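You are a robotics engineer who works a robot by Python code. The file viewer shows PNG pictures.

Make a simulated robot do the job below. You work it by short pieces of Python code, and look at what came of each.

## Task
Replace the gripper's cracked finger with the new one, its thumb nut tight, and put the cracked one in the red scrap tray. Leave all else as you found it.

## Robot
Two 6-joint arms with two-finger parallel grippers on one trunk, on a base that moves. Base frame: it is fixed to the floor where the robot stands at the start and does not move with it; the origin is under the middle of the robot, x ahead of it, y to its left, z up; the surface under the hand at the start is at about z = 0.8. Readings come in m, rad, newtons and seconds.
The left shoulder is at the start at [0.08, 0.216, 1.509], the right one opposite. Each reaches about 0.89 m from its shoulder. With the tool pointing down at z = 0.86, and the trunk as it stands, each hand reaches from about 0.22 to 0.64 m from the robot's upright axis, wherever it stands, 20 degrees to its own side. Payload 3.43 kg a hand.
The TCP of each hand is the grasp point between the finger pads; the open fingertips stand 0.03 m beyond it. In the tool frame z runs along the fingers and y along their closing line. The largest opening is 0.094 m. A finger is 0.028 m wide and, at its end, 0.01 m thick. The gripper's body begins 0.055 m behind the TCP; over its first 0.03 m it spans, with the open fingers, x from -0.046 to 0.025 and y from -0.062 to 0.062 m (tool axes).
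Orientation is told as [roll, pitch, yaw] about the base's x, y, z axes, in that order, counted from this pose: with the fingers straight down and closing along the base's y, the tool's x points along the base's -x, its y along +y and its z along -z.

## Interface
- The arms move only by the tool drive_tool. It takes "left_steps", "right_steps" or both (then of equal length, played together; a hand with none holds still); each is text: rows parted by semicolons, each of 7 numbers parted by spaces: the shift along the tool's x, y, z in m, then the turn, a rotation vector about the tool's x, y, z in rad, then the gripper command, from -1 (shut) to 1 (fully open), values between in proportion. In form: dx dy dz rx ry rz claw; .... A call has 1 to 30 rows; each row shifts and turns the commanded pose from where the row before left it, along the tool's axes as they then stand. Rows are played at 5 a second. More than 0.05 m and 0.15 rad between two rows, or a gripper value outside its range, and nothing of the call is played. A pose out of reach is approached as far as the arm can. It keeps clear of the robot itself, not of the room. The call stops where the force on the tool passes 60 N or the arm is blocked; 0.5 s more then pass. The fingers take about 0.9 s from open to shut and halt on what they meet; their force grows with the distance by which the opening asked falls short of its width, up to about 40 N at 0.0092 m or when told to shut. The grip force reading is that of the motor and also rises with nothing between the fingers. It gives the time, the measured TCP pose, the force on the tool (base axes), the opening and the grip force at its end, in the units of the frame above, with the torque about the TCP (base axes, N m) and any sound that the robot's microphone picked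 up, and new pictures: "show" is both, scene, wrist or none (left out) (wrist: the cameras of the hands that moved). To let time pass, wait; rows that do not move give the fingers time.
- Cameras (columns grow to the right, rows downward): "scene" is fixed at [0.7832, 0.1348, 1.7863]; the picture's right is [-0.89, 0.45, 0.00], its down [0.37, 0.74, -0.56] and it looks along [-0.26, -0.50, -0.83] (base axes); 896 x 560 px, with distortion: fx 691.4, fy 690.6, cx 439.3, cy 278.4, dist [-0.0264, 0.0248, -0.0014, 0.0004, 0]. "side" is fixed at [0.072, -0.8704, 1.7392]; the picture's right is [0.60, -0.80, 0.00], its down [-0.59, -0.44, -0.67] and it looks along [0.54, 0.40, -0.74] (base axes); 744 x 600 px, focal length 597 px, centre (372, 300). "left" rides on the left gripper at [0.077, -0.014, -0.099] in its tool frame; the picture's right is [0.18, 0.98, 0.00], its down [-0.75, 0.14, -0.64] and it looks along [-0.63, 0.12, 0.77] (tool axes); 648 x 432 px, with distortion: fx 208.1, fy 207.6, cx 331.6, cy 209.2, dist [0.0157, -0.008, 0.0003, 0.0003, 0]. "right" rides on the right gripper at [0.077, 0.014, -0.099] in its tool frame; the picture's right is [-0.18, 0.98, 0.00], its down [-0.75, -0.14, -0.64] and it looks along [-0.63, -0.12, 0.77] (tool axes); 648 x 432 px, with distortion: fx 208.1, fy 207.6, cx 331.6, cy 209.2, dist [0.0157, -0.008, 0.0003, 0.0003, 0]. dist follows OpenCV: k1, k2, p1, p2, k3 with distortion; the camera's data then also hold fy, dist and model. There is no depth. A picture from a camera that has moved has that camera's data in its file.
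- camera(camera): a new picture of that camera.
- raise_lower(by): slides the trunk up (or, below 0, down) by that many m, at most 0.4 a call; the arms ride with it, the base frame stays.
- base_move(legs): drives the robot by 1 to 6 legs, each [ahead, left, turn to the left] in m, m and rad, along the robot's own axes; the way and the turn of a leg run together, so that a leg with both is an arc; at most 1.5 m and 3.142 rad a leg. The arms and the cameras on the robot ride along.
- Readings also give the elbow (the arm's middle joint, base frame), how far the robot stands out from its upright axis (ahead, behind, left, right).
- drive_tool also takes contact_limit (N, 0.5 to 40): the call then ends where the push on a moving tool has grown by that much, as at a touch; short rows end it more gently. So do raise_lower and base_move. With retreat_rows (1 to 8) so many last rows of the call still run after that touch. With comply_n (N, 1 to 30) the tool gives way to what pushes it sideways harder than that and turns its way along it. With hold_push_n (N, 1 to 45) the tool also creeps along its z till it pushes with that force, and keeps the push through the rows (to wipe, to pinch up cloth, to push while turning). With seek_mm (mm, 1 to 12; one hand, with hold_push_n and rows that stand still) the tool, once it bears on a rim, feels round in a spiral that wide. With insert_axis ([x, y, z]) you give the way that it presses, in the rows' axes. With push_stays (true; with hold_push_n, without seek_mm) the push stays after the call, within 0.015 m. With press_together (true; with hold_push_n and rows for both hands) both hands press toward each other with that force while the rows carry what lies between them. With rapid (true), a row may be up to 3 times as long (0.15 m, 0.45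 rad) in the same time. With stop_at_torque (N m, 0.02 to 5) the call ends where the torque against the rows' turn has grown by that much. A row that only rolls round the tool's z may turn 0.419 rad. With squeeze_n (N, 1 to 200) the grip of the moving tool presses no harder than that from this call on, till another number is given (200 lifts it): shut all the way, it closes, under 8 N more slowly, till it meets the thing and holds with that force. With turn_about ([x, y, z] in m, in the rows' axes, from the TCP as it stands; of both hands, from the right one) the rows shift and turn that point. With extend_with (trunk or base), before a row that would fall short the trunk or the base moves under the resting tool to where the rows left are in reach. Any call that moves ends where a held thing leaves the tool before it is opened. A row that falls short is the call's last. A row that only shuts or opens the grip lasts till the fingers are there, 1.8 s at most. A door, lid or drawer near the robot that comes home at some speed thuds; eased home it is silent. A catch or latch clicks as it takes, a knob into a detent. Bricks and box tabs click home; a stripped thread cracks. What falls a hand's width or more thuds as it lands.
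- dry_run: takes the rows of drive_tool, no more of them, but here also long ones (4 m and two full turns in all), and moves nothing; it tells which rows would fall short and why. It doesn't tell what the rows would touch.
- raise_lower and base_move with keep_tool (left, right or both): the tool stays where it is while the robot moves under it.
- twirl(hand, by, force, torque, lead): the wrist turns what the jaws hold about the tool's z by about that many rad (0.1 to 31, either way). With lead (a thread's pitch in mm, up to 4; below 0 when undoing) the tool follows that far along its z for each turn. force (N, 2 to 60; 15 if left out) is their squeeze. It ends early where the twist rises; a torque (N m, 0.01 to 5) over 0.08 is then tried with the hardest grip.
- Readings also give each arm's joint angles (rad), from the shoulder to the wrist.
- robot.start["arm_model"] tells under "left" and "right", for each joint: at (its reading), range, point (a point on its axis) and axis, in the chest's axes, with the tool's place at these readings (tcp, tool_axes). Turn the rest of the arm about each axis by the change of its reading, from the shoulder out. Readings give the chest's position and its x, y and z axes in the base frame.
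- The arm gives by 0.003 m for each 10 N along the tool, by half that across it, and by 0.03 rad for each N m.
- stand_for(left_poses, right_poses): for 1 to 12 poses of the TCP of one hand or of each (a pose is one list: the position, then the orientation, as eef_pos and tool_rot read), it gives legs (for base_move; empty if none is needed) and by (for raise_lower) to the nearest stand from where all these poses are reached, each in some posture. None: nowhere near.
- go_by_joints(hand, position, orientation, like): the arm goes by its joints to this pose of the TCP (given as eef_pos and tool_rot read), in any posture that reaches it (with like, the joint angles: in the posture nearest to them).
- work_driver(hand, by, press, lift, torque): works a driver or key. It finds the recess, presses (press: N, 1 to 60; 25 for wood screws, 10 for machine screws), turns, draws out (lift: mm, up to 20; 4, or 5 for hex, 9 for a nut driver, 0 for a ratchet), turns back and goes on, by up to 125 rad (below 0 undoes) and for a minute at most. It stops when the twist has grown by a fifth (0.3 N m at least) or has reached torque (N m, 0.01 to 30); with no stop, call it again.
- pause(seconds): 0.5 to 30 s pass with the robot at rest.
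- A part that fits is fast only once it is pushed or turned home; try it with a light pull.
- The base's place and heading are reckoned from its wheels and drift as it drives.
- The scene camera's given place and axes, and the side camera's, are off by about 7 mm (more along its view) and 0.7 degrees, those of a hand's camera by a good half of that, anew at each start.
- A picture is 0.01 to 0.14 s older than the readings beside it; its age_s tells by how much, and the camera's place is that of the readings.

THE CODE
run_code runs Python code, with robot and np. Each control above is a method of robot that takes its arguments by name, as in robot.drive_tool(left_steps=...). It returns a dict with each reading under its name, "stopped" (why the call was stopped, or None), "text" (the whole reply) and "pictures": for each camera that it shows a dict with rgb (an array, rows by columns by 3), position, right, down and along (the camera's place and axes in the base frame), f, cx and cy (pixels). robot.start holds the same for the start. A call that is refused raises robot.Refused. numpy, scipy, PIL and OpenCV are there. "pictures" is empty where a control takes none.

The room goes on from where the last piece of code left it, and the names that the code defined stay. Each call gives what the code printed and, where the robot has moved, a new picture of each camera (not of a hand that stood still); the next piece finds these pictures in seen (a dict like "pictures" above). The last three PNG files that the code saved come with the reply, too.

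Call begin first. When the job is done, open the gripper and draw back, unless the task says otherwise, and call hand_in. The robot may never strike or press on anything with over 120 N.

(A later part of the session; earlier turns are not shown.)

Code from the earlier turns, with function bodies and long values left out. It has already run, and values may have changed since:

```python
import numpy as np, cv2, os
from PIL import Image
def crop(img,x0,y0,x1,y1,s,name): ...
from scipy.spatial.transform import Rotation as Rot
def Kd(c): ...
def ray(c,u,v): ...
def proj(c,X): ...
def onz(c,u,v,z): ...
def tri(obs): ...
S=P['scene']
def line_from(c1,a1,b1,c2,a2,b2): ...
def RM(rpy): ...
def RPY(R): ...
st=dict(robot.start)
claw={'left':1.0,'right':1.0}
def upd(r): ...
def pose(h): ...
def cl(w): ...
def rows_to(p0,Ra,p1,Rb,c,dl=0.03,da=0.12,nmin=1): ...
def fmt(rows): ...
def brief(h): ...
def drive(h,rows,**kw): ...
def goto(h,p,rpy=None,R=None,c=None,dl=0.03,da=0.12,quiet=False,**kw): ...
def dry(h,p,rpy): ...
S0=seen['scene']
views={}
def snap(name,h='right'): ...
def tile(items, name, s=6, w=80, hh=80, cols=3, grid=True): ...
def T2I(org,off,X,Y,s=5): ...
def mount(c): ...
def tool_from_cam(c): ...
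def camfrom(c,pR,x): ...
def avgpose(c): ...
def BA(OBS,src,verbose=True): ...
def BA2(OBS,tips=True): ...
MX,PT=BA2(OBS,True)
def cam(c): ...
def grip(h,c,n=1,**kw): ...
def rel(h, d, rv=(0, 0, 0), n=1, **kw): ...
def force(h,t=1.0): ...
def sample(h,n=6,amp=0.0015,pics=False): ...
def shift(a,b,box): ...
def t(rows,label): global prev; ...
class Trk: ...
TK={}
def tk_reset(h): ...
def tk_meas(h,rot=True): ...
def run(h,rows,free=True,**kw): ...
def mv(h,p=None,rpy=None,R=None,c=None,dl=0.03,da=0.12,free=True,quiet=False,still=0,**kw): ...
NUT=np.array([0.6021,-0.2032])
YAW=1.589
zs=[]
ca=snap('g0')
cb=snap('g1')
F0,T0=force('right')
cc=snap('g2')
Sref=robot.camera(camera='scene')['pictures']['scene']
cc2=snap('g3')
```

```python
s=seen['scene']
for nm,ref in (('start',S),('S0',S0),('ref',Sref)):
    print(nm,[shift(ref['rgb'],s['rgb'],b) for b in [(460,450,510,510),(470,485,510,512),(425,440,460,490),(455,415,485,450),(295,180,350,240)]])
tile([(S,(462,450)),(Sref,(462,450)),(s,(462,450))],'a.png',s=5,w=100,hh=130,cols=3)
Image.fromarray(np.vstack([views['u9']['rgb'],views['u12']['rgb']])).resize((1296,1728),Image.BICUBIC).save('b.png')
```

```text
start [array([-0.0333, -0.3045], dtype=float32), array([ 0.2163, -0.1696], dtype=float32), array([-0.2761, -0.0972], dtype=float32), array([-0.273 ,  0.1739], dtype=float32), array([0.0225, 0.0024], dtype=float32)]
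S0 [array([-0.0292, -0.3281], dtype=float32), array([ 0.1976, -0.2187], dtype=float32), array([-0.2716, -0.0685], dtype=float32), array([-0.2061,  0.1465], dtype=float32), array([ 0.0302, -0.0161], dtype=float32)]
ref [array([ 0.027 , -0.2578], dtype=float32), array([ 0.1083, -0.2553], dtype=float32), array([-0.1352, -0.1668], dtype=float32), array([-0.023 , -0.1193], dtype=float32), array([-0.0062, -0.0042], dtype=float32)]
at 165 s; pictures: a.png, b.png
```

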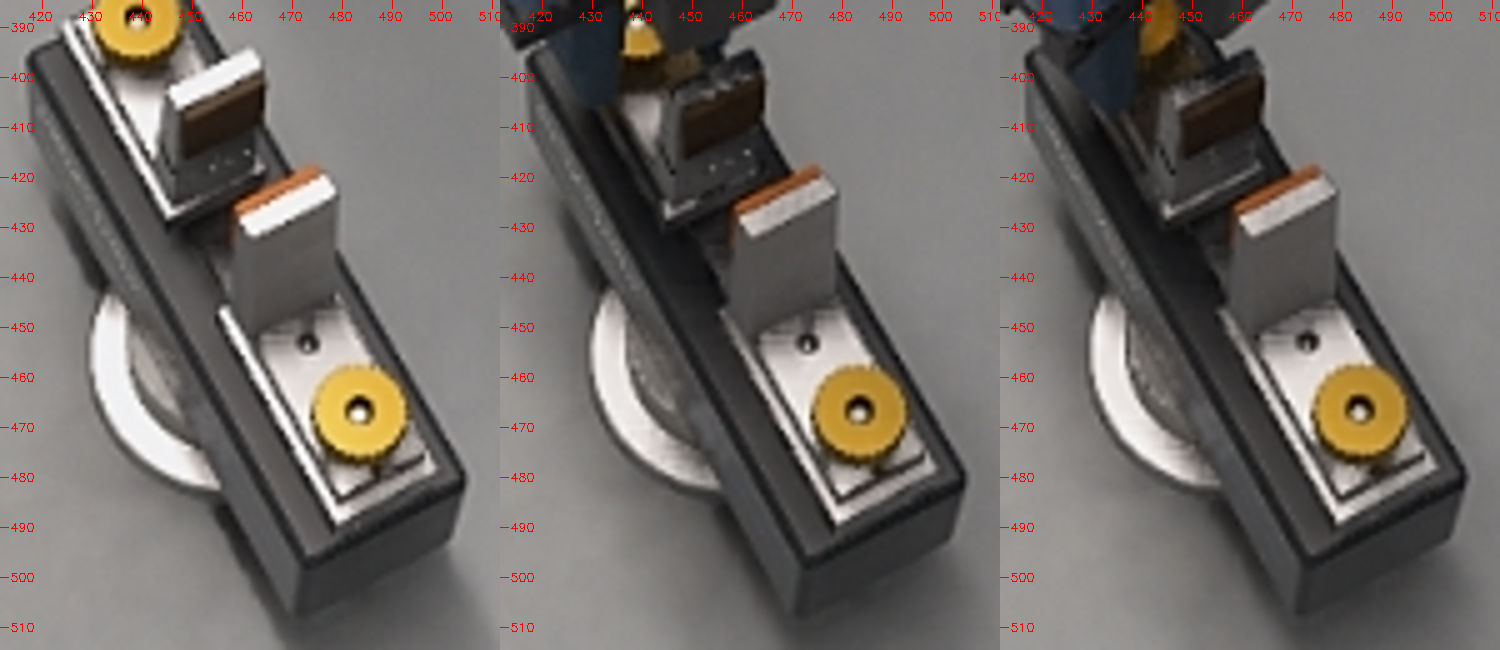

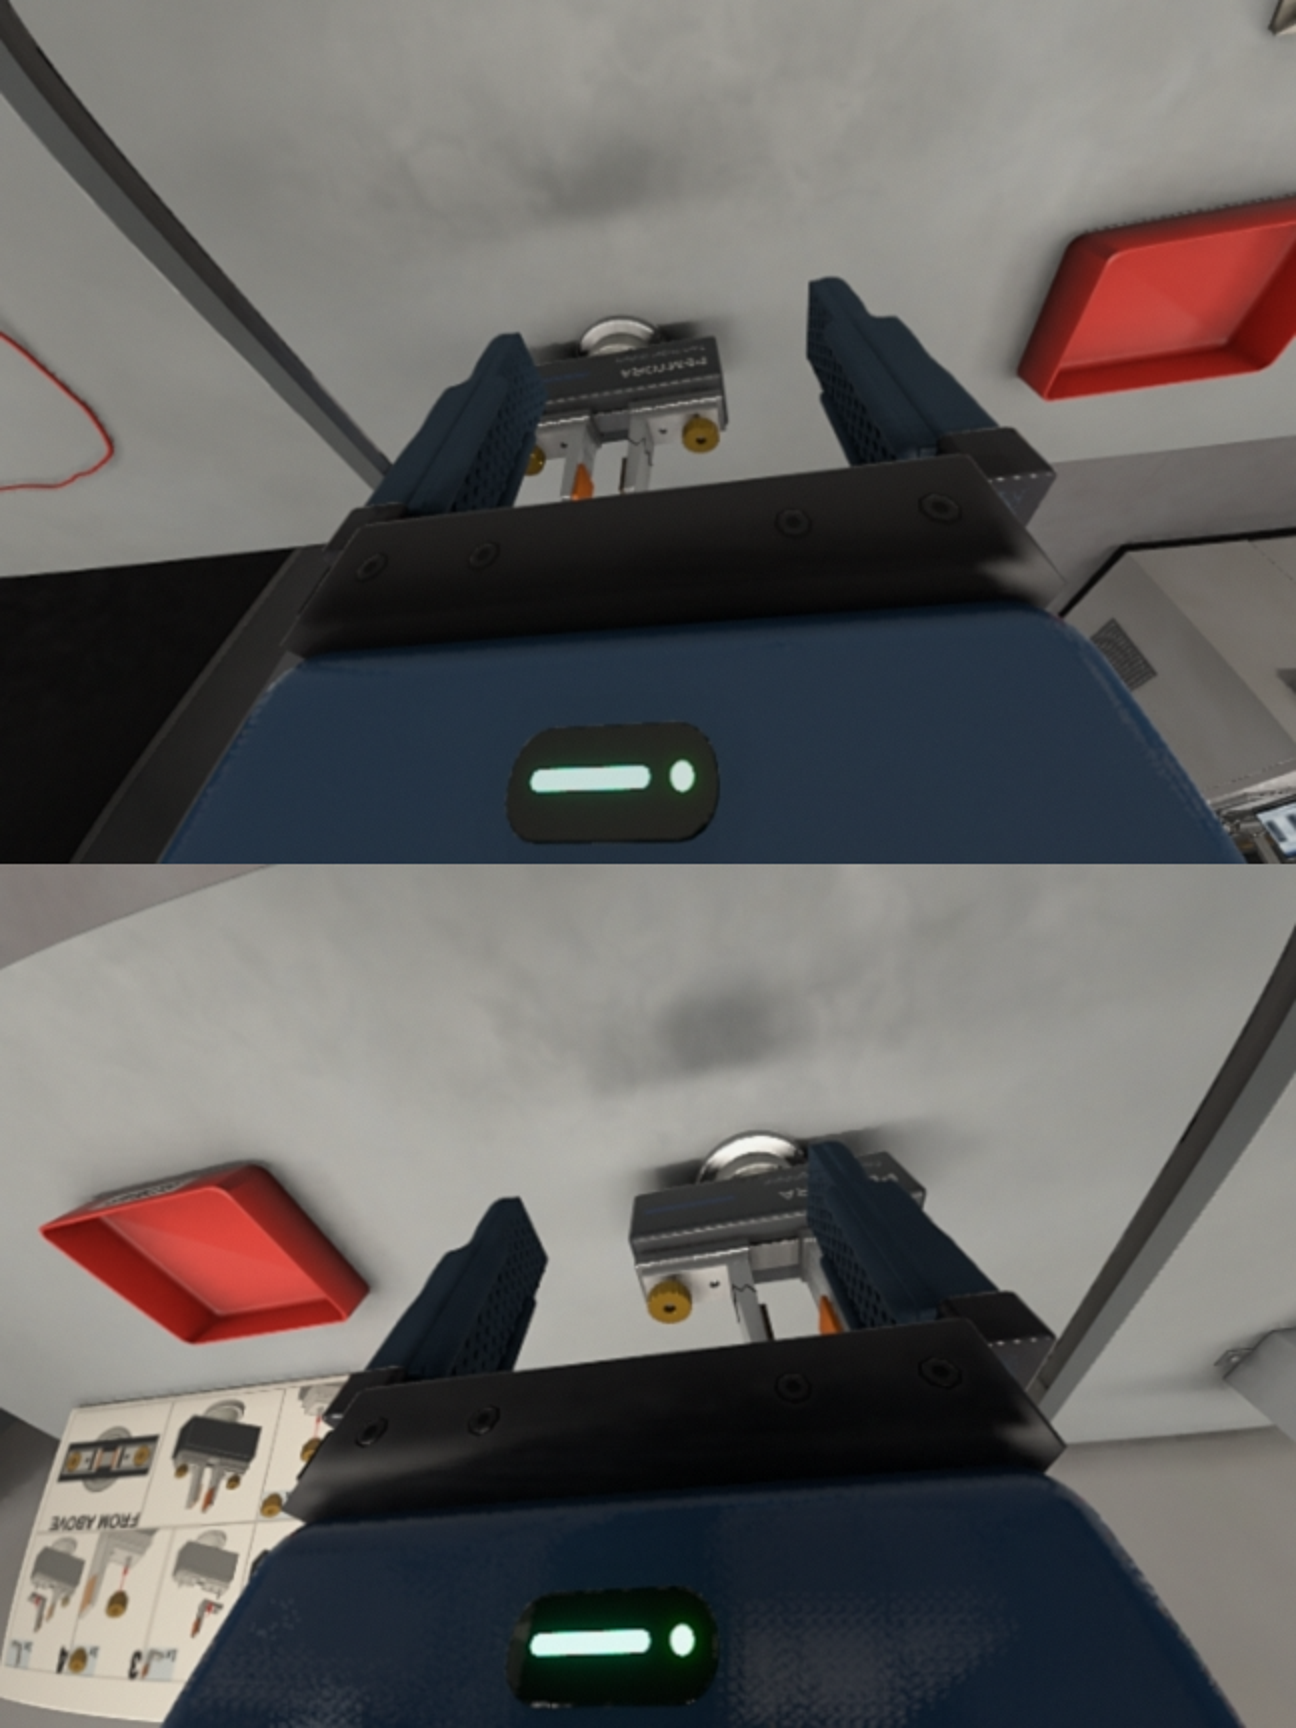

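```python
c13=cam(views['u13'])
print('good nut',onz(c13,465,51,0.919))
def draw(c,segs,box,s,name,pts=()):
    x0,y0,x1,y1=box
    a=np.array(Image.fromarray(c['rgb']).crop(box).resize(((x1-x0)*s,(y1-y0)*s),Image.BICUBIC))
    for sg in segs:
        uv=(proj(c,sg)-[x0,y0]+0.5)*s
        cv2.polylines(a,[np.round(uv*16).astype(np.int32)],False,(0,255,0),1,cv2.LINE_AA,4)
    for p in pts:
        uv=(proj(c,p)[0]-[x0,y0]+0.5)*s;cv2.circle(a,tuple(np.round(uv*16).astype(int)),32,(255,0,0),-1,cv2.LINE_AA,4)
    if name: Image.fromarray(a).save(name)
    return a
ax=np.array([np.cos(YAW),np.sin(YAW),0]);ay=np.array([-np.sin(YAW),np.cos(YAW),0])
C0=np.array([*NUT,0])+ax*0.0575
def boxsegs(C,l,w,z0,z1):
    cs=[C+ax*a*l+ay*b*w for a,b in [(1,1),(1,-1),(-1,-1),(-1,1),(1,1)]]
    return [np.array(cs)+[0,0,z0],np.array(cs)+[0,0,z1]]+[np.array([c+[0,0,z0],c+[0,0,z1]]) for c in cs[:4]]
sg=boxsegs(C0,0.08,0.022,0.835,0.887)
a=draw(c13,sg,(270,0,500,130),5,None);b=draw(cam(views['u12']),sg,(280,120,510,250),5,None);c=draw(cam(views['u9']),sg,(200,130,430,260),5,None)
Image.fromarray(np.vstack([a,b,c])).save('a.png')
```

```text
good nut [ 0.5991 -0.0795  0.919 ]
at 165 s; pictures: a.png
```

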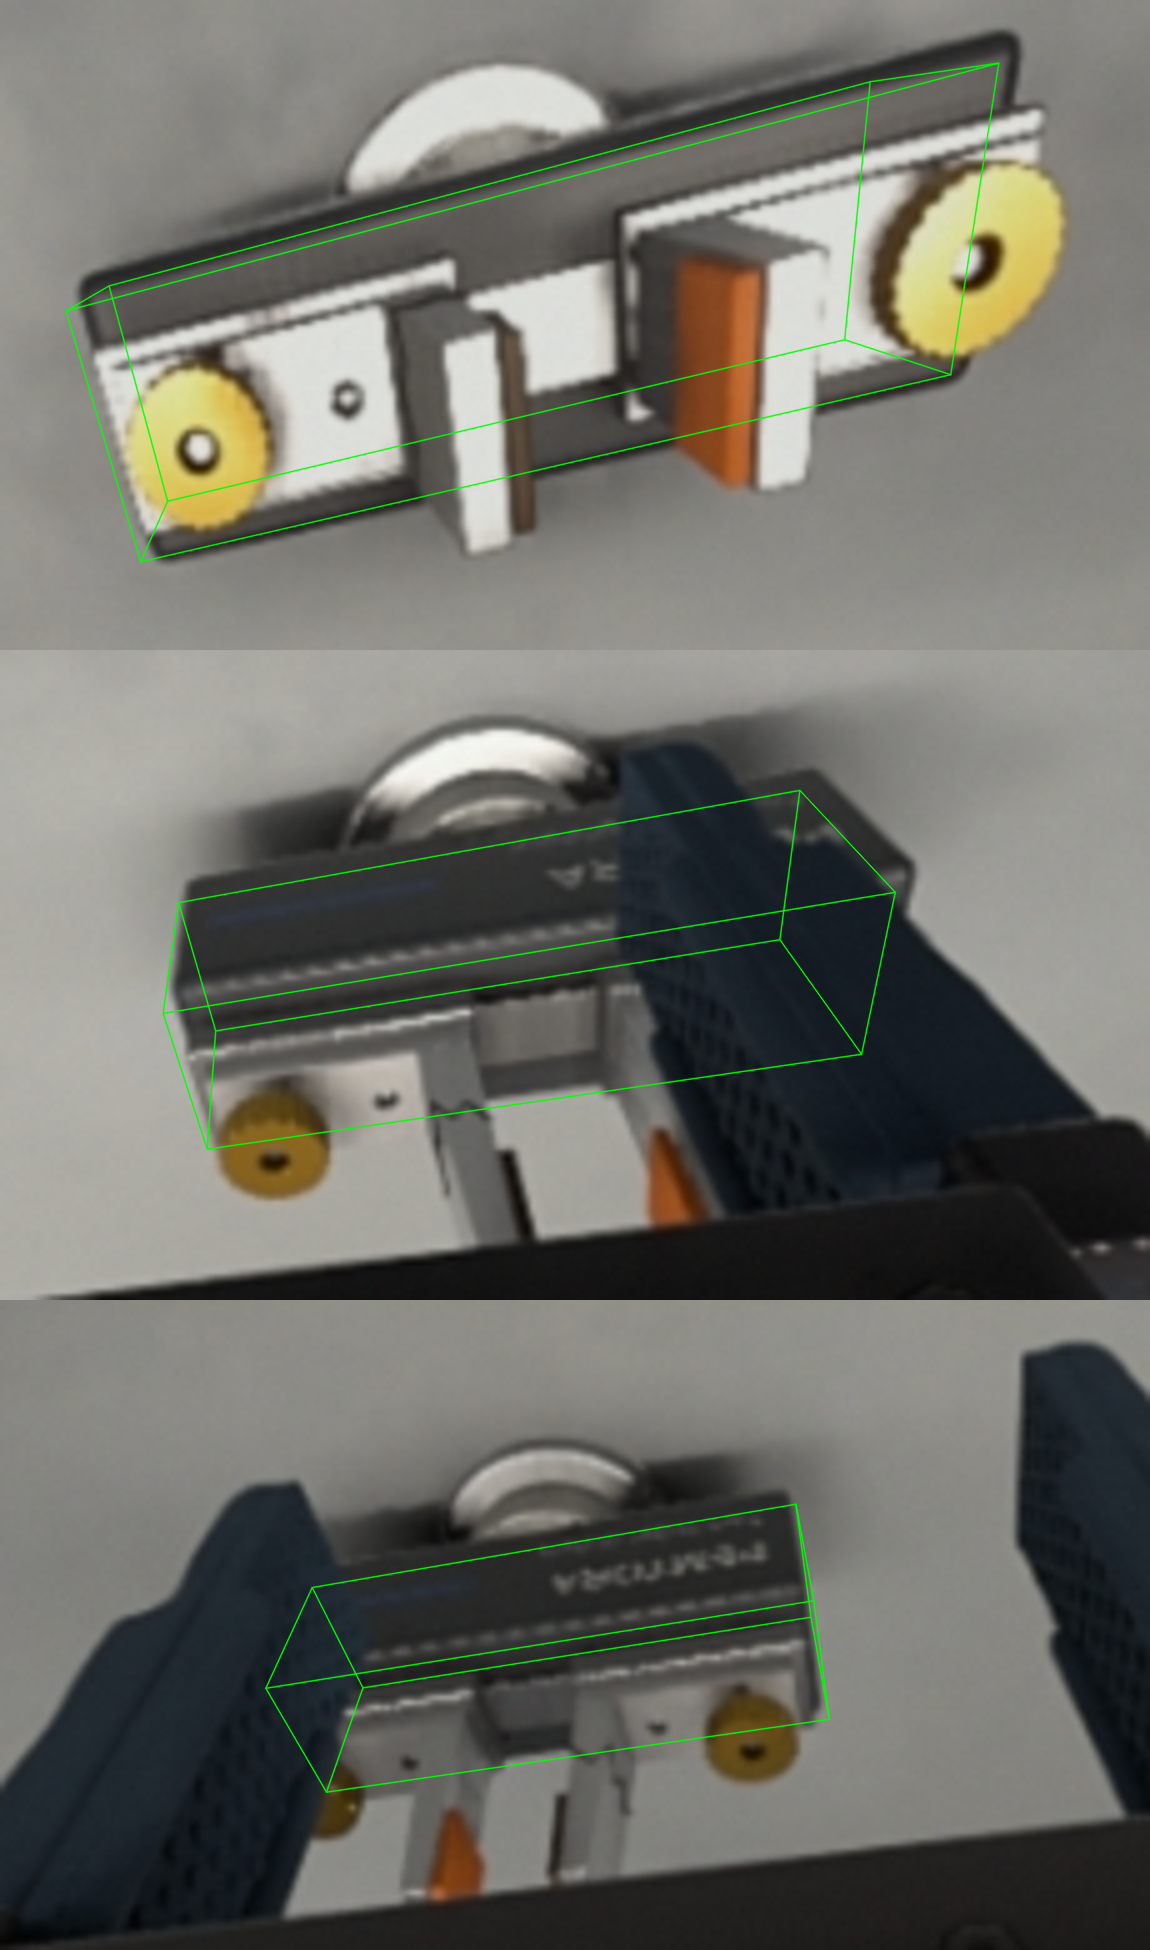

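```python
YU=1.594
def Rleft(tilt,camup):
    R=RM([0,0,np.pi/2 if camup else -np.pi/2])
    return Rot.from_euler('z',YU-np.pi/2).as_matrix()@Rot.from_euler('x',-(np.pi/2-tilt)).as_matrix()@R
G=np.array([0.599,-0.070,0.865])
for tilt in (0.8,1.0):
  for up in (True,False):
    R=Rleft(tilt,up);print(tilt,up,R[:,2],R[:,0])
    p0,Ra=pose('left');pre=G-R[:,2]*0.09
    rows=rows_to(p0,Ra,pre,R,1,0.05,0.15)+rows_to(pre,R,G,R,1,0.05,0.15)
    print(len(rows),robot.dry_run(left_steps=fmt(rows))['text'][:600])
    print(robot.stand_for(left_poses=[[*G,*RPY(R)]])['text'])
```

```text
0.8 True [ 0.0162 -0.6965 -0.7174] [ 0.0166 -0.7172  0.6967]
15 every row is in reach
legs: []
by: -0.2
0.8 False [ 0.0162 -0.6965 -0.7174] [-0.0166  0.7172 -0.6967]
16 every row is in reach
legs: []
by: -0.2
1.0 True [ 0.0125 -0.5402 -0.8415] [ 0.0195 -0.8412  0.5403]
14 every row is in reach
legs: []
by: -0.2
1.0 False [ 0.0125 -0.5402 -0.8415] [-0.0195  0.8412 -0.5403]
16 every row is in reach
legs: []
by: -0.2
at 165 s; pictures: scene, side
```

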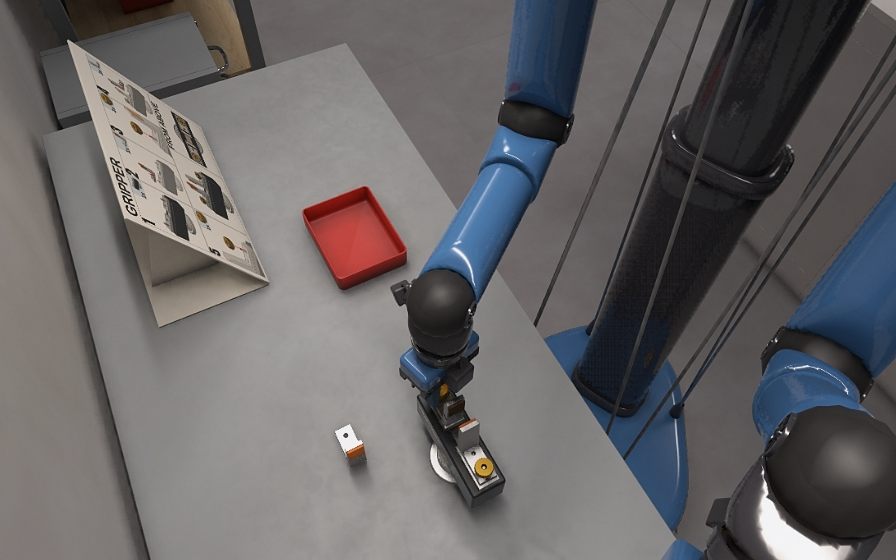

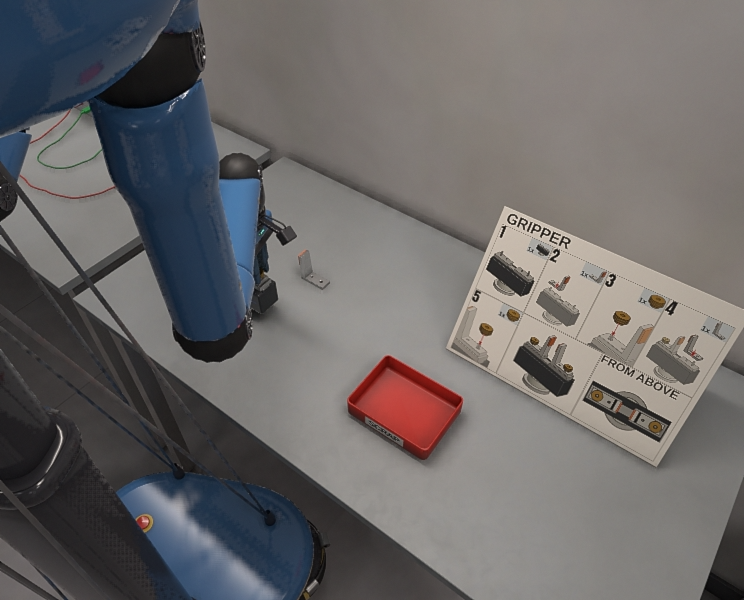

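```python
grip('right',cl(0.036),3)
mv('right',[*NUT,0.975],dl=0.01)
mv('right',[NUT[0]+0.01,NUT[1]-0.03,0.995],[0,0,YAW])
RL=Rleft(0.9,True)
goto('left',[0.61,0.10,1.08],R=Rot.from_matrix([pose('left')[1],RL]).mean().as_matrix())
goto('left',G-RL[:,2]*0.12,R=RL)
tk_reset('left')
print(st['text'])
```

```text
right pos [ 0.6026 -0.2032  0.9403] rot [0.002 0.002 1.868] F [-1.2, -0.4, 0.0] T [-0.02, 0.01, 0.02] w 0.0355 g 0.0 stop None
cmd [ 0.602  -0.2032  0.9752] [-0.      0.0004  1.8691] | right pos [ 0.6003 -0.203   0.9761] rot [0.    0.    1.868] F [0.2, 1.0, 0.4] T [-0.03, -0.02, -0.02] w 0.0355 g 0.0 stop None
cmd [ 0.6121 -0.2333  0.9949] [ 0.0003 -0.0006  1.5888] | right pos [ 0.6126 -0.2342  0.9947] rot [ 0.003 -0.005  1.587] F [0.5, -0.6, -0.3] T [0.0, 0.0, 0.0] w 0.0355 g 0.1 stop None
left pos [0.6094 0.0994 1.0789] rot [-0.227 -0.064  1.038] F [-0.4, -0.1, 0.1] T [-0.02, 0.03, 0.0] w 0.0938 g 0.1 stop None
left pos [0.5966 0.0041 0.9629] rot [0.002 0.674 1.597] F [0.0, 0.4, -1.0] T [-0.02, -0.01, -0.02] w 0.0938 g 0.0 stop None
time: 173.3
left_eef_pos: [0.5966, 0.0041, 0.9629]
left_tool_rot: [0.002, 0.674, 1.597]
left_contact_force: [0.0, 0.4, -1.0]
left_ft_torque: [-0.02, -0.01, -0.02]
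left_width: 0.0938
left_grasp_force: 0.0
left_joint angles: [-0.127, 0.246, 0.0, 1.311, 0.648, -1.751, 1.319]
left_elbow: [0.2955, 0.0304, 1.1639]
right_eef_pos: [0.6125, -0.2339, 0.9944]
right_tool_rot: [0.002, 0.0, 1.59]
right_contact_force: [-0.6, -0.1, 0.4]
right_ft_torque: [-0.02, -0.01, -0.01]
right_width: 0.0355
right_grasp_force: 0.0
right_joint angles: [-0.131, -0.154, 0.0, 2.023, 0.003, -1.868, -0.998]
right_elbow: [0.3534, -0.4105, 1.1437]
left joints allow a turn about the tool's z of: [4.189, -1.571]
trunk travel left (down, up): [-0.838, 0.002]
robot x, y, heading: [0.2051, -0.2405, 0.46]
stands out: [0.568, 0.397, 0.365, 0.346]
chest position: [0.2, -0.2411, 1.5063]
chest axes: [[0.8961, 0.4438, -0.0002], [-0.4438, 0.8961, 0.0], [0.0002, 0.0001, 1.0]]
at 173 s; pictures: scene, right, left, side
```

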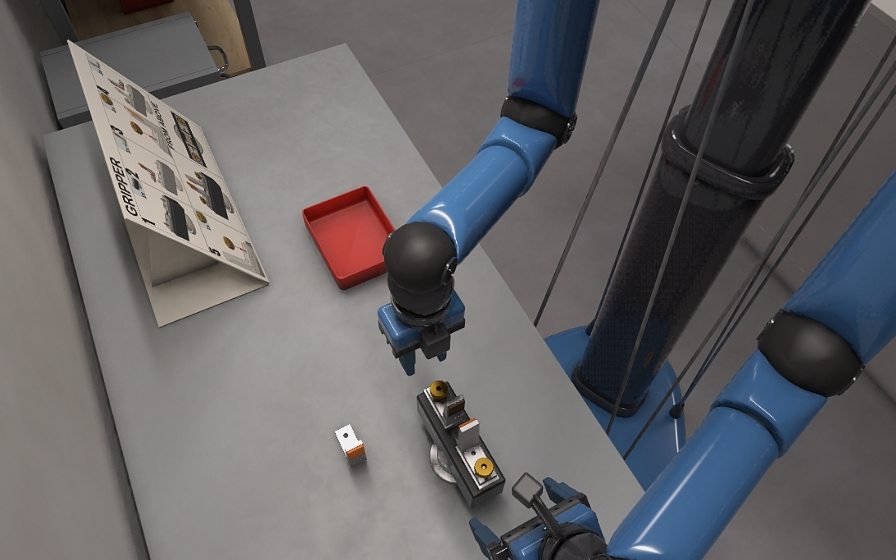

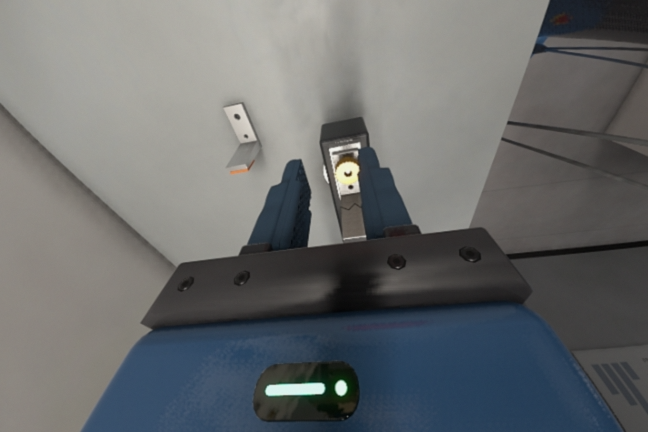

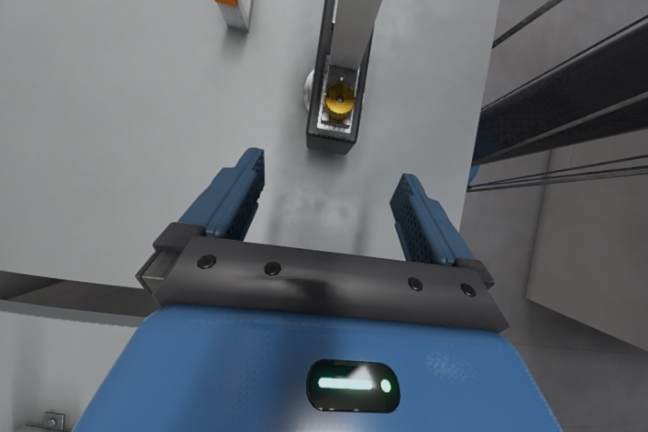

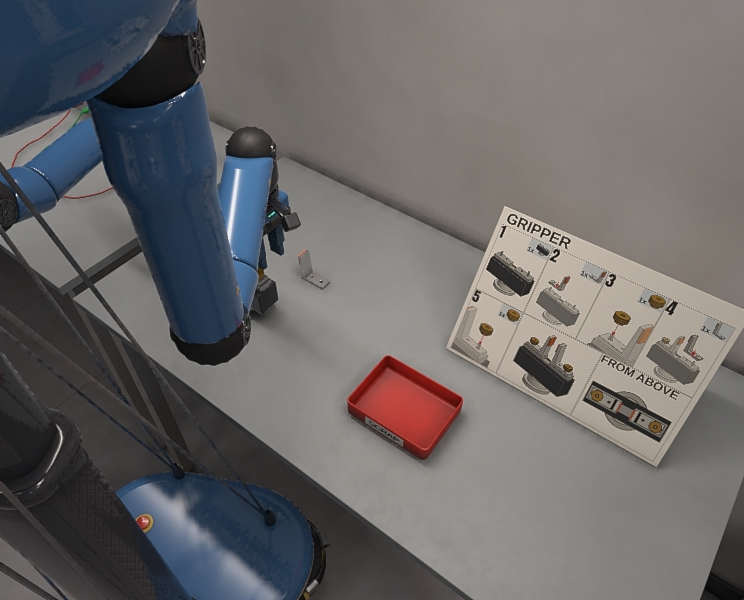

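```python
mv('left',G-RL[:,2]*0.07,R=RL,c=cl(0.075),dl=0.02)
mv('left',G-RL[:,2]*0.035,R=RL,dl=0.02,contact_limit=4)
ca=snap('l1','left')
mv('left',G,R=RL,dl=0.01,contact_limit=4)
cb=snap('l2','left')
print(st['text'])
tile([(ca,(332,160)),(cb,(332,160))],'a.png',s=4,w=180,hh=180,cols=2)
```

```text
cmd [ 0.5984 -0.0267  0.9185] [0.001  0.6724 1.5955] | left pos [ 0.5988 -0.0268  0.9173] rot [0.002 0.674 1.597] F [-0.6, -0.5, -0.3] T [-0.01, 0.02, -0.01] w 0.0751 g 0.0 stop None
cmd [ 0.5989 -0.0483  0.8921] [0.     0.6682 1.5943] | left pos [ 0.5996 -0.0484  0.8914] rot [0.    0.663 1.595] F [-0.8, -0.9, 0.3] T [0.0, 0.02, 0.03] w 0.0751 g 0.1 stop None
cmd [ 0.5996 -0.0698  0.8651] [0.     0.6691 1.594 ] | left pos [ 0.6014 -0.0694  0.8653] rot [0.    0.664 1.594] F [-0.3, 1.1, -0.3] T [-0.03, -0.03, -0.01] w 0.0751 g 0.0 stop None
time: 178.2
left_eef_pos: [0.6014, -0.0694, 0.8653]
left_tool_rot: [0.0, 0.664, 1.594]
left_contact_force: [-0.3, 1.1, -0.3]
left_ft_torque: [-0.03, -0.03, -0.01]
left_width: 0.0751
left_grasp_force: 0.0
left_joint angles: [-0.298, 0.298, 0.0, 0.918, 0.672, -1.375, 1.244]
left_elbow: [0.3173, 0.0101, 1.1709]
right_eef_pos: [0.6125, -0.234, 0.9944]
right_tool_rot: [0.002, 0.0, 1.59]
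right_contact_force: [0.8, 0.2, 1.1]
right_ft_torque: [-0.01, 0.0, 0.03]
right_width: 0.0355
right_grasp_force: 0.1
right_joint angles: [-0.131, -0.154, 0.0, 2.023, 0.003, -1.868, -0.998]
right_elbow: [0.3534, -0.4105, 1.1437]
left joints allow a turn about the tool's z of: [4.189, -1.745]
trunk travel left (down, up): [-0.838, 0.002]
robot x, y, heading: [0.2051, -0.2405, 0.46]
stands out: [0.536, 0.397, 0.365, 0.346]
chest position: [0.2001, -0.2413, 1.5063]
chest axes: [[0.8962, 0.4437, -0.0002], [-0.4437, 0.8962, 0.0001], [0.0003, 0.0, 1.0]]
at 178 s; pictures: scene, left, side, a.png
```

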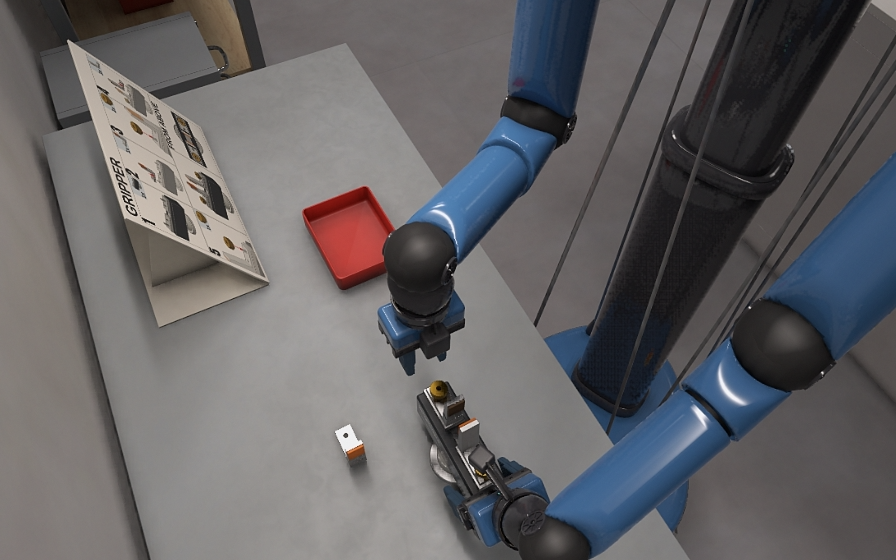

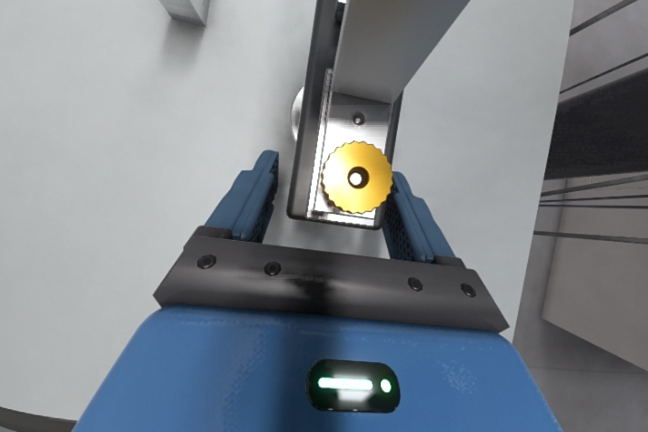

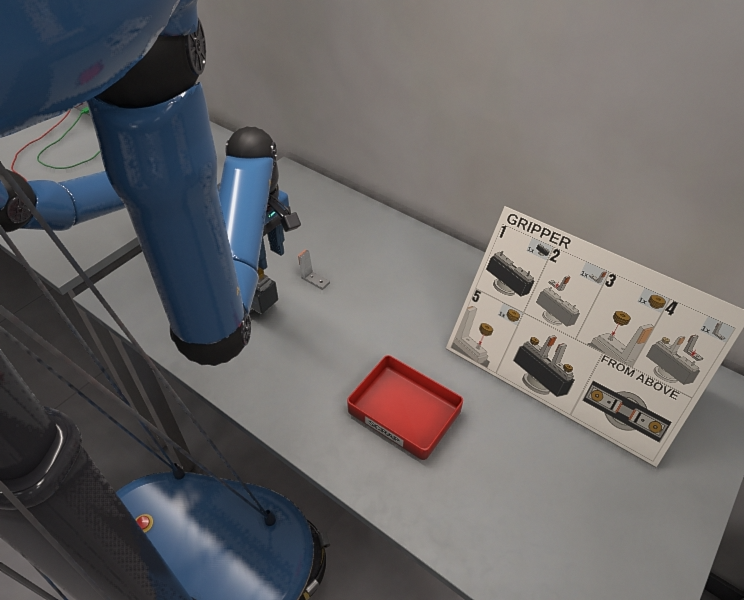

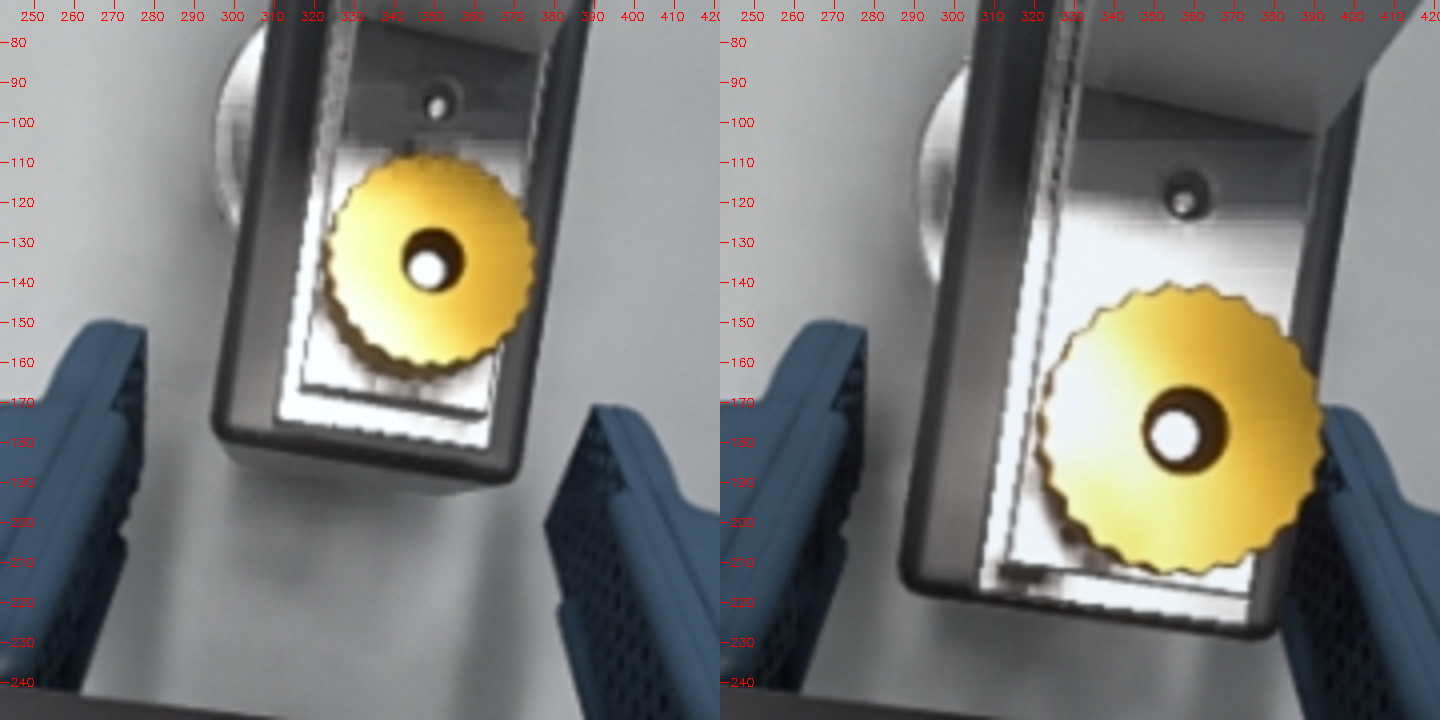

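```python
Sa=robot.camera(camera='scene')['pictures']['scene']
print(force('left',1.5))
grip('left',cl(0.058),3)
grip('left',-1,4,squeeze_n=7)
print(force('left',1.5))
grip('left',-1,4,squeeze_n=40)
print(force('left',1.5))
Sb=robot.camera(camera='scene')['pictures']['scene']
print(shift(Sa['rgb'],Sb['rgb'],(412,375,470,440)))
cc=snap('l3','left')
tile([(cb,(332,160)),(cc,(332,160))],'a.png',s=4,w=180,hh=180,cols=2)
```

```text
(array([-0.2,  0.4, -0.9]), array([-0.02,  0.  ,  0.01]))
left pos [ 0.6013 -0.0692  0.8648] rot [-0.001  0.664  1.594] F [-0.7, 0.3, 1.0] T [0.01, -0.02, 0.0] w 0.058 g 0.7 stop None
left pos [ 0.6002 -0.0699  0.8641] rot [0.002 0.664 1.593] F [-1.7, -0.3, 0.1] T [0.02, -0.04, -0.06] w 0.0565 g 8.0 stop None
(array([-0.9,  1.1,  0.3]), array([-0.03,  0.  , -0.07]))
left pos [ 0.6002 -0.0699  0.8641] rot [0.002 0.664 1.593] F [1.1, 0.0, 0.5] T [0.07, 0.22, -0.05] w 0.0563 g 38.9 stop None
(array([0.5, 1.8, 1.5]), array([ 0.08,  0.43, -0.14]))
[ 0.0415 -0.0178]
at 186 s; pictures: scene, left, side, a.png
```

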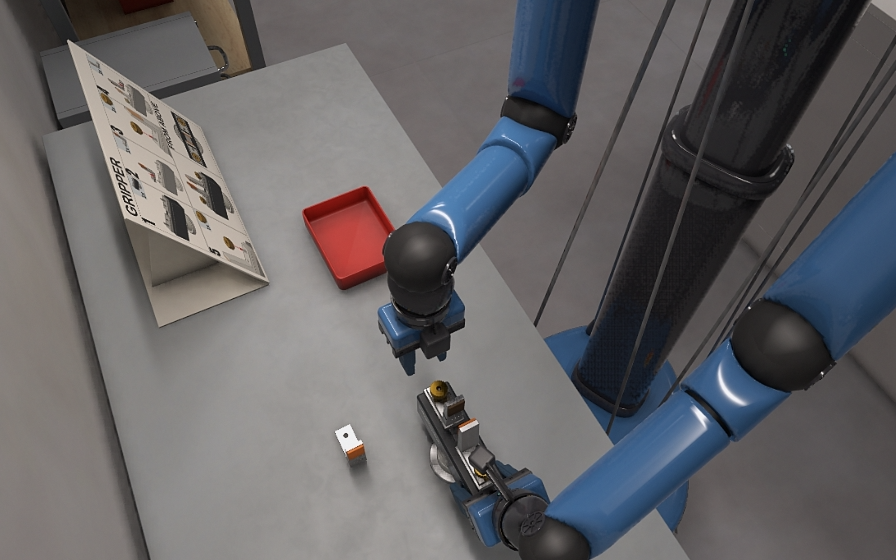

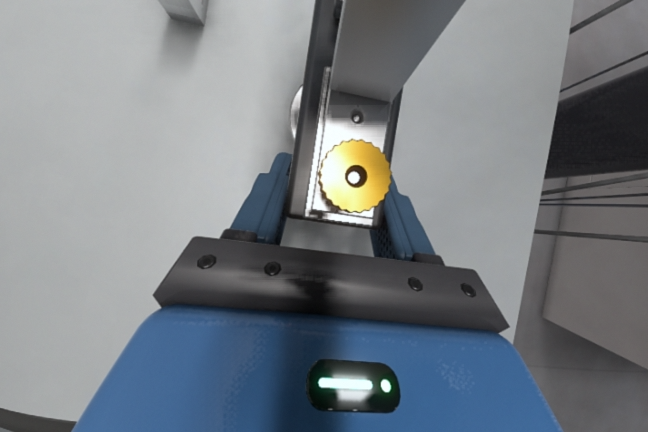

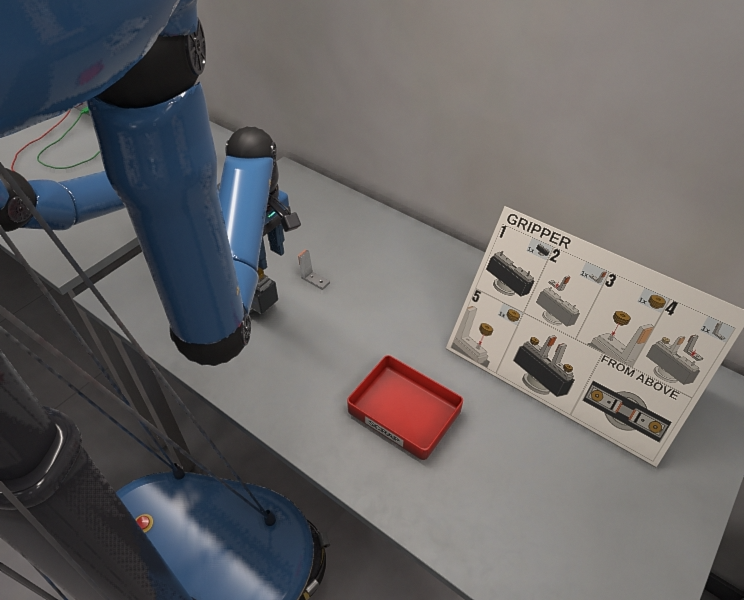

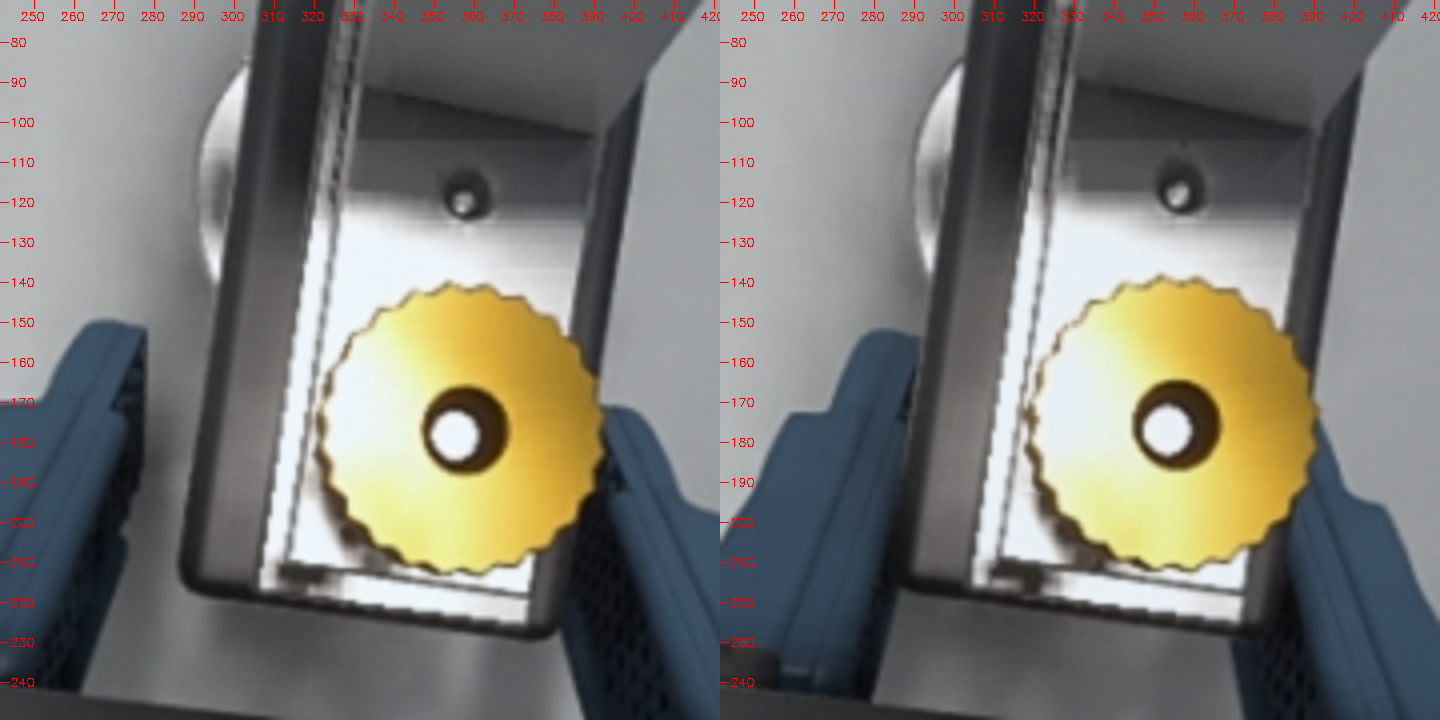

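```python
for i in range(4):
    print(force('left',1.5),st['left_tool_rot'],st['left_eef_pos'])
    s=robot.camera(camera='scene')['pictures']['scene'];print(shift(Sa['rgb'],s['rgb'],(412,375,470,440)))
```

```text
(array([-0.1, -0.7,  1. ]), array([ 0.33, -0.24, -0.01])) [-0.001, 0.663, 1.594] [0.6004, -0.0696, 0.8641]
[-0.001   0.0965]
(array([0.9, 2.6, 1.1]), array([-0.09,  0.4 , -0.1 ])) [-0.001, 0.663, 1.594] [0.6004, -0.0695, 0.8641]
[-0.0802  0.2674]
(array([1.2, 2.1, 0.2]), array([-0.13,  0.28, -0.11])) [0.001, 0.666, 1.592] [0.6003, -0.0688, 0.8643]
[-0.015   0.3974]
(array([ 0.1,  1.4, -0.3]), array([-0.04, -0.34,  0.11])) [0.001, 0.666, 1.592] [0.6003, -0.0687, 0.8643]
[-0.0494  0.4567]
at 192 s; pictures: scene, side
```

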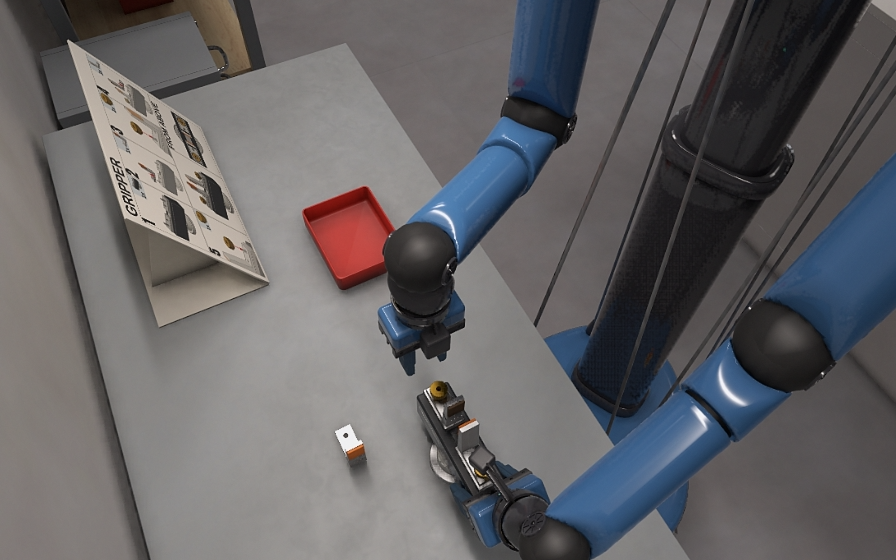

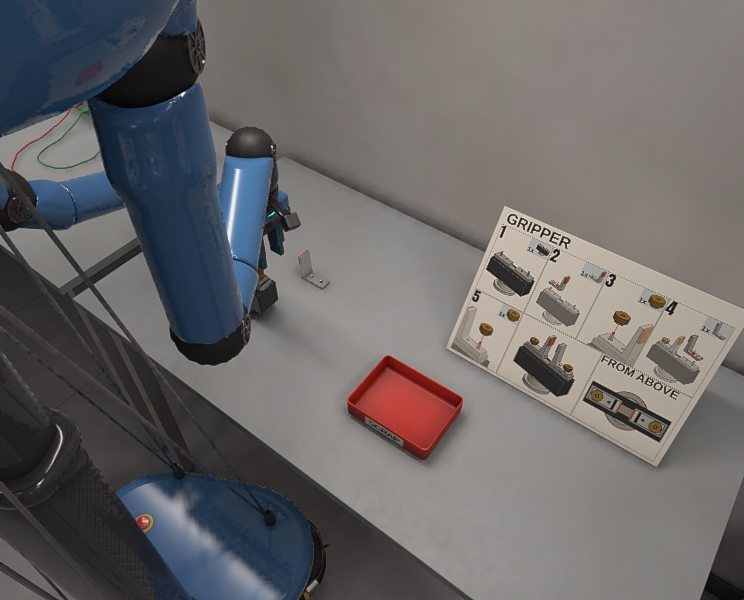

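```python
grip('left',-1,3,squeeze_n=18)
Sa=robot.camera(camera='scene')['pictures']['scene'];la=snap('l4','left')
for i in range(5):
    print(force('left',2),st['left_tool_rot'],st['left_eef_pos'],st['left_width'])
    s=robot.camera(camera='scene')['pictures']['scene'];l=snap('tmp','left');print(shift(Sa['rgb'],s['rgb'],(412,375,470,440)),shift(la['rgb'],l['rgb'],(300,90,395,225)))
```

```text
left pos [ 0.6    -0.0688  0.8643] rot [0.    0.665 1.594] F [1.0, 2.8, 0.0] T [0.0, -0.04, 0.1] w 0.0565 g 16.4 stop None
(array([-0.8,  2.4,  0.4]), array([ 0.04, -0.03,  0.03])) [0.0, 0.665, 1.594] [0.6001, -0.0689, 0.8643] 0.0565
[-0.0256 -0.0633] [-0.0107 -0.0002]
(array([ 0.7,  2.6, -1.5]), array([0.07, 0.02, 0.05])) [0.0, 0.665, 1.594] [0.6001, -0.0689, 0.8643] 0.0565
[-0.0403 -0.0932] [-0.0024  0.0194]
(array([-0.8,  2. , -0.5]), array([-0.01, -0.01,  0.  ])) [0.001, 0.664, 1.594] [0.6001, -0.0689, 0.8643] 0.0565
[-0.0509 -0.117 ] [-0.009   0.0197]
(array([ 0.3,  2.5, -0.4]), array([ 0.04, -0.03,  0.04])) [0.001, 0.664, 1.594] [0.6001, -0.069, 0.8643] 0.0565
[-0.0634 -0.1409] [-0.0095  0.0168]
(array([-1.1,  2.1,  0.7]), array([ 0.04, -0.05,  0.02])) [0.001, 0.664, 1.594] [0.6001, -0.069, 0.8643] 0.0565
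[-0.0462 -0.1549] [-0.0056  0.0168]
at 203 s; pictures: scene, side
```

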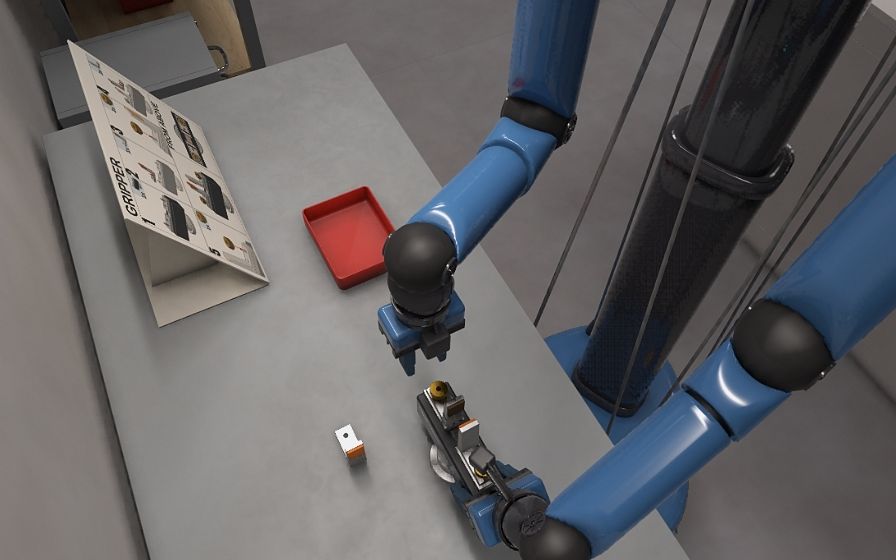

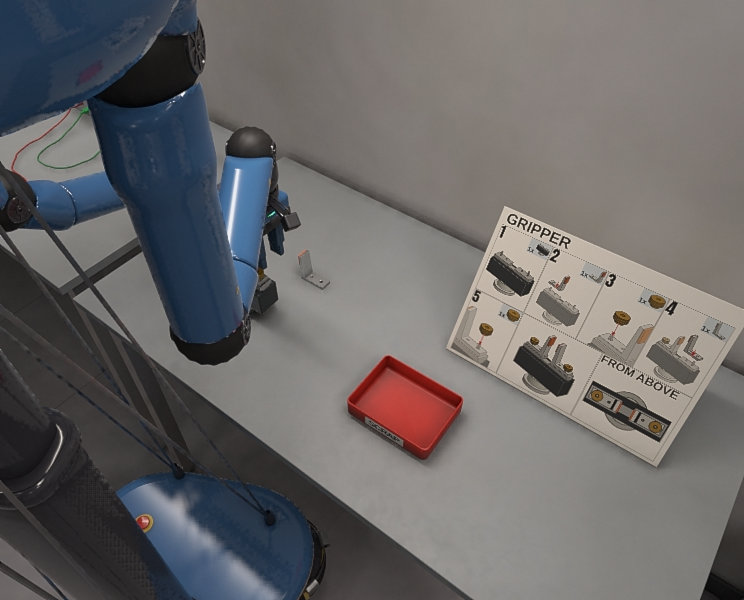

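```python
CT=camfrom(views['u1'],(np.zeros(3),np.eye(3)),MX)   # right camera in its tool frame
def in_tool(u,v,z):
    o,r=ray(CT,u,v); return o+r*(z-o[2])/r[2]
print(proj(CT,[0,0,0.0207]),in_tool(332.1,180.1,0.0207))
def nut_hole(c,guess,rad=9):
    # centre of the nut's bore: the non-brass blob inside the brass face
    s=6;x0=int(round(guess[0]))-rad-3;y0=int(round(guess[1]))-rad-3;n=2*(rad+3)+1
    a=cv2.resize(c['rgb'][y0:y0+n,x0:x0+n],None,fx=s,fy=s,interpolation=cv2.INTER_CUBIC).astype(float)
    yel=(a[...,0]+a[...,1])/2-a[...,2]
    yy,xx=np.mgrid[:n*s,:n*s];g=np.array([(guess[0]-x0+0.5)*s-0.5,(guess[1]-y0+0.5)*s-0.5])
    rr=np.hypot(xx-g[0],yy-g[1]);ring=(rr>(rad-1)*s)&(rr<(rad+1)*s)
    thr=0.55*np.median(yel[ring])
    m=((yel<thr)&(rr<rad*s)).astype(np.uint8)
    k,lab,stt,cen=cv2.connectedComponentsWithStats(m);i=1+np.argmax(stt[1:,4])
    return (cen[i]+0.5)/s-0.5+[x0,y0],np.sqrt(stt[i,4]/np.pi)/s
for n in ('g0','g1','g2','g3'): print(n,nut_hole(views[n],(332,166) if n=='g0' else (332,180)))
mv('right',[*NUT,0.975],[0,0,YAW],dl=0.015)
def locate_nut(ztop,name='tmp'):
    c=snap(name);cc=cam(c)
    uv,r=nut_hole(c,proj(cc,[*NUT,ztop])[0],8)
    return onz(cc,*uv,ztop),uv,r
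for z,y in [(0.958,YAW),(0.957,0.9),(0.958,2.3),(0.957,YAW)]:
    mv('right',[*NUT,z],[0,0,y],quiet=True,still=1);print(locate_nut(0.9191))
```

```text
[[332.2976 179.0195]] [-0.0008 -0.0003  0.0207]
g0 (array([332.1629, 166.2098]), np.float64(4.3600657974620765))
g1 (array([331.5284, 180.2254]), np.float64(4.7119119857356635))
g2 (array([332.0994, 180.0115]), np.float64(4.747431761496837))
g3 (array([332.4487, 180.2297]), np.float64(4.7567349876672536))
cmd [ 0.6021 -0.2033  0.975 ] [0.0002 0.0001 1.5891] | right pos [ 0.6027 -0.2044  0.9747] rot [0.002 0.001 1.59 ] F [-0.1, 0.0, 0.1] T [0.0, 0.01, 0.05] w 0.0355 g 0.1 stop None
(array([ 0.6023, -0.2028,  0.9191]), array([329.6252, 167.4047]), np.float64(4.460310290381928))
(array([ 0.6028, -0.2035,  0.9191]), array([330.9537, 165.72  ]), np.float64(3.1497076244303703))
(array([ 0.6028, -0.2036,  0.9191]), array([331.9271, 162.8241]), np.float64(3.141274657157109))
(array([ 0.6034, -0.2035,  0.9191]), array([330.659 , 166.1338]), np.float64(4.547669805588738))
at 211 s; pictures: scene, right, side
```

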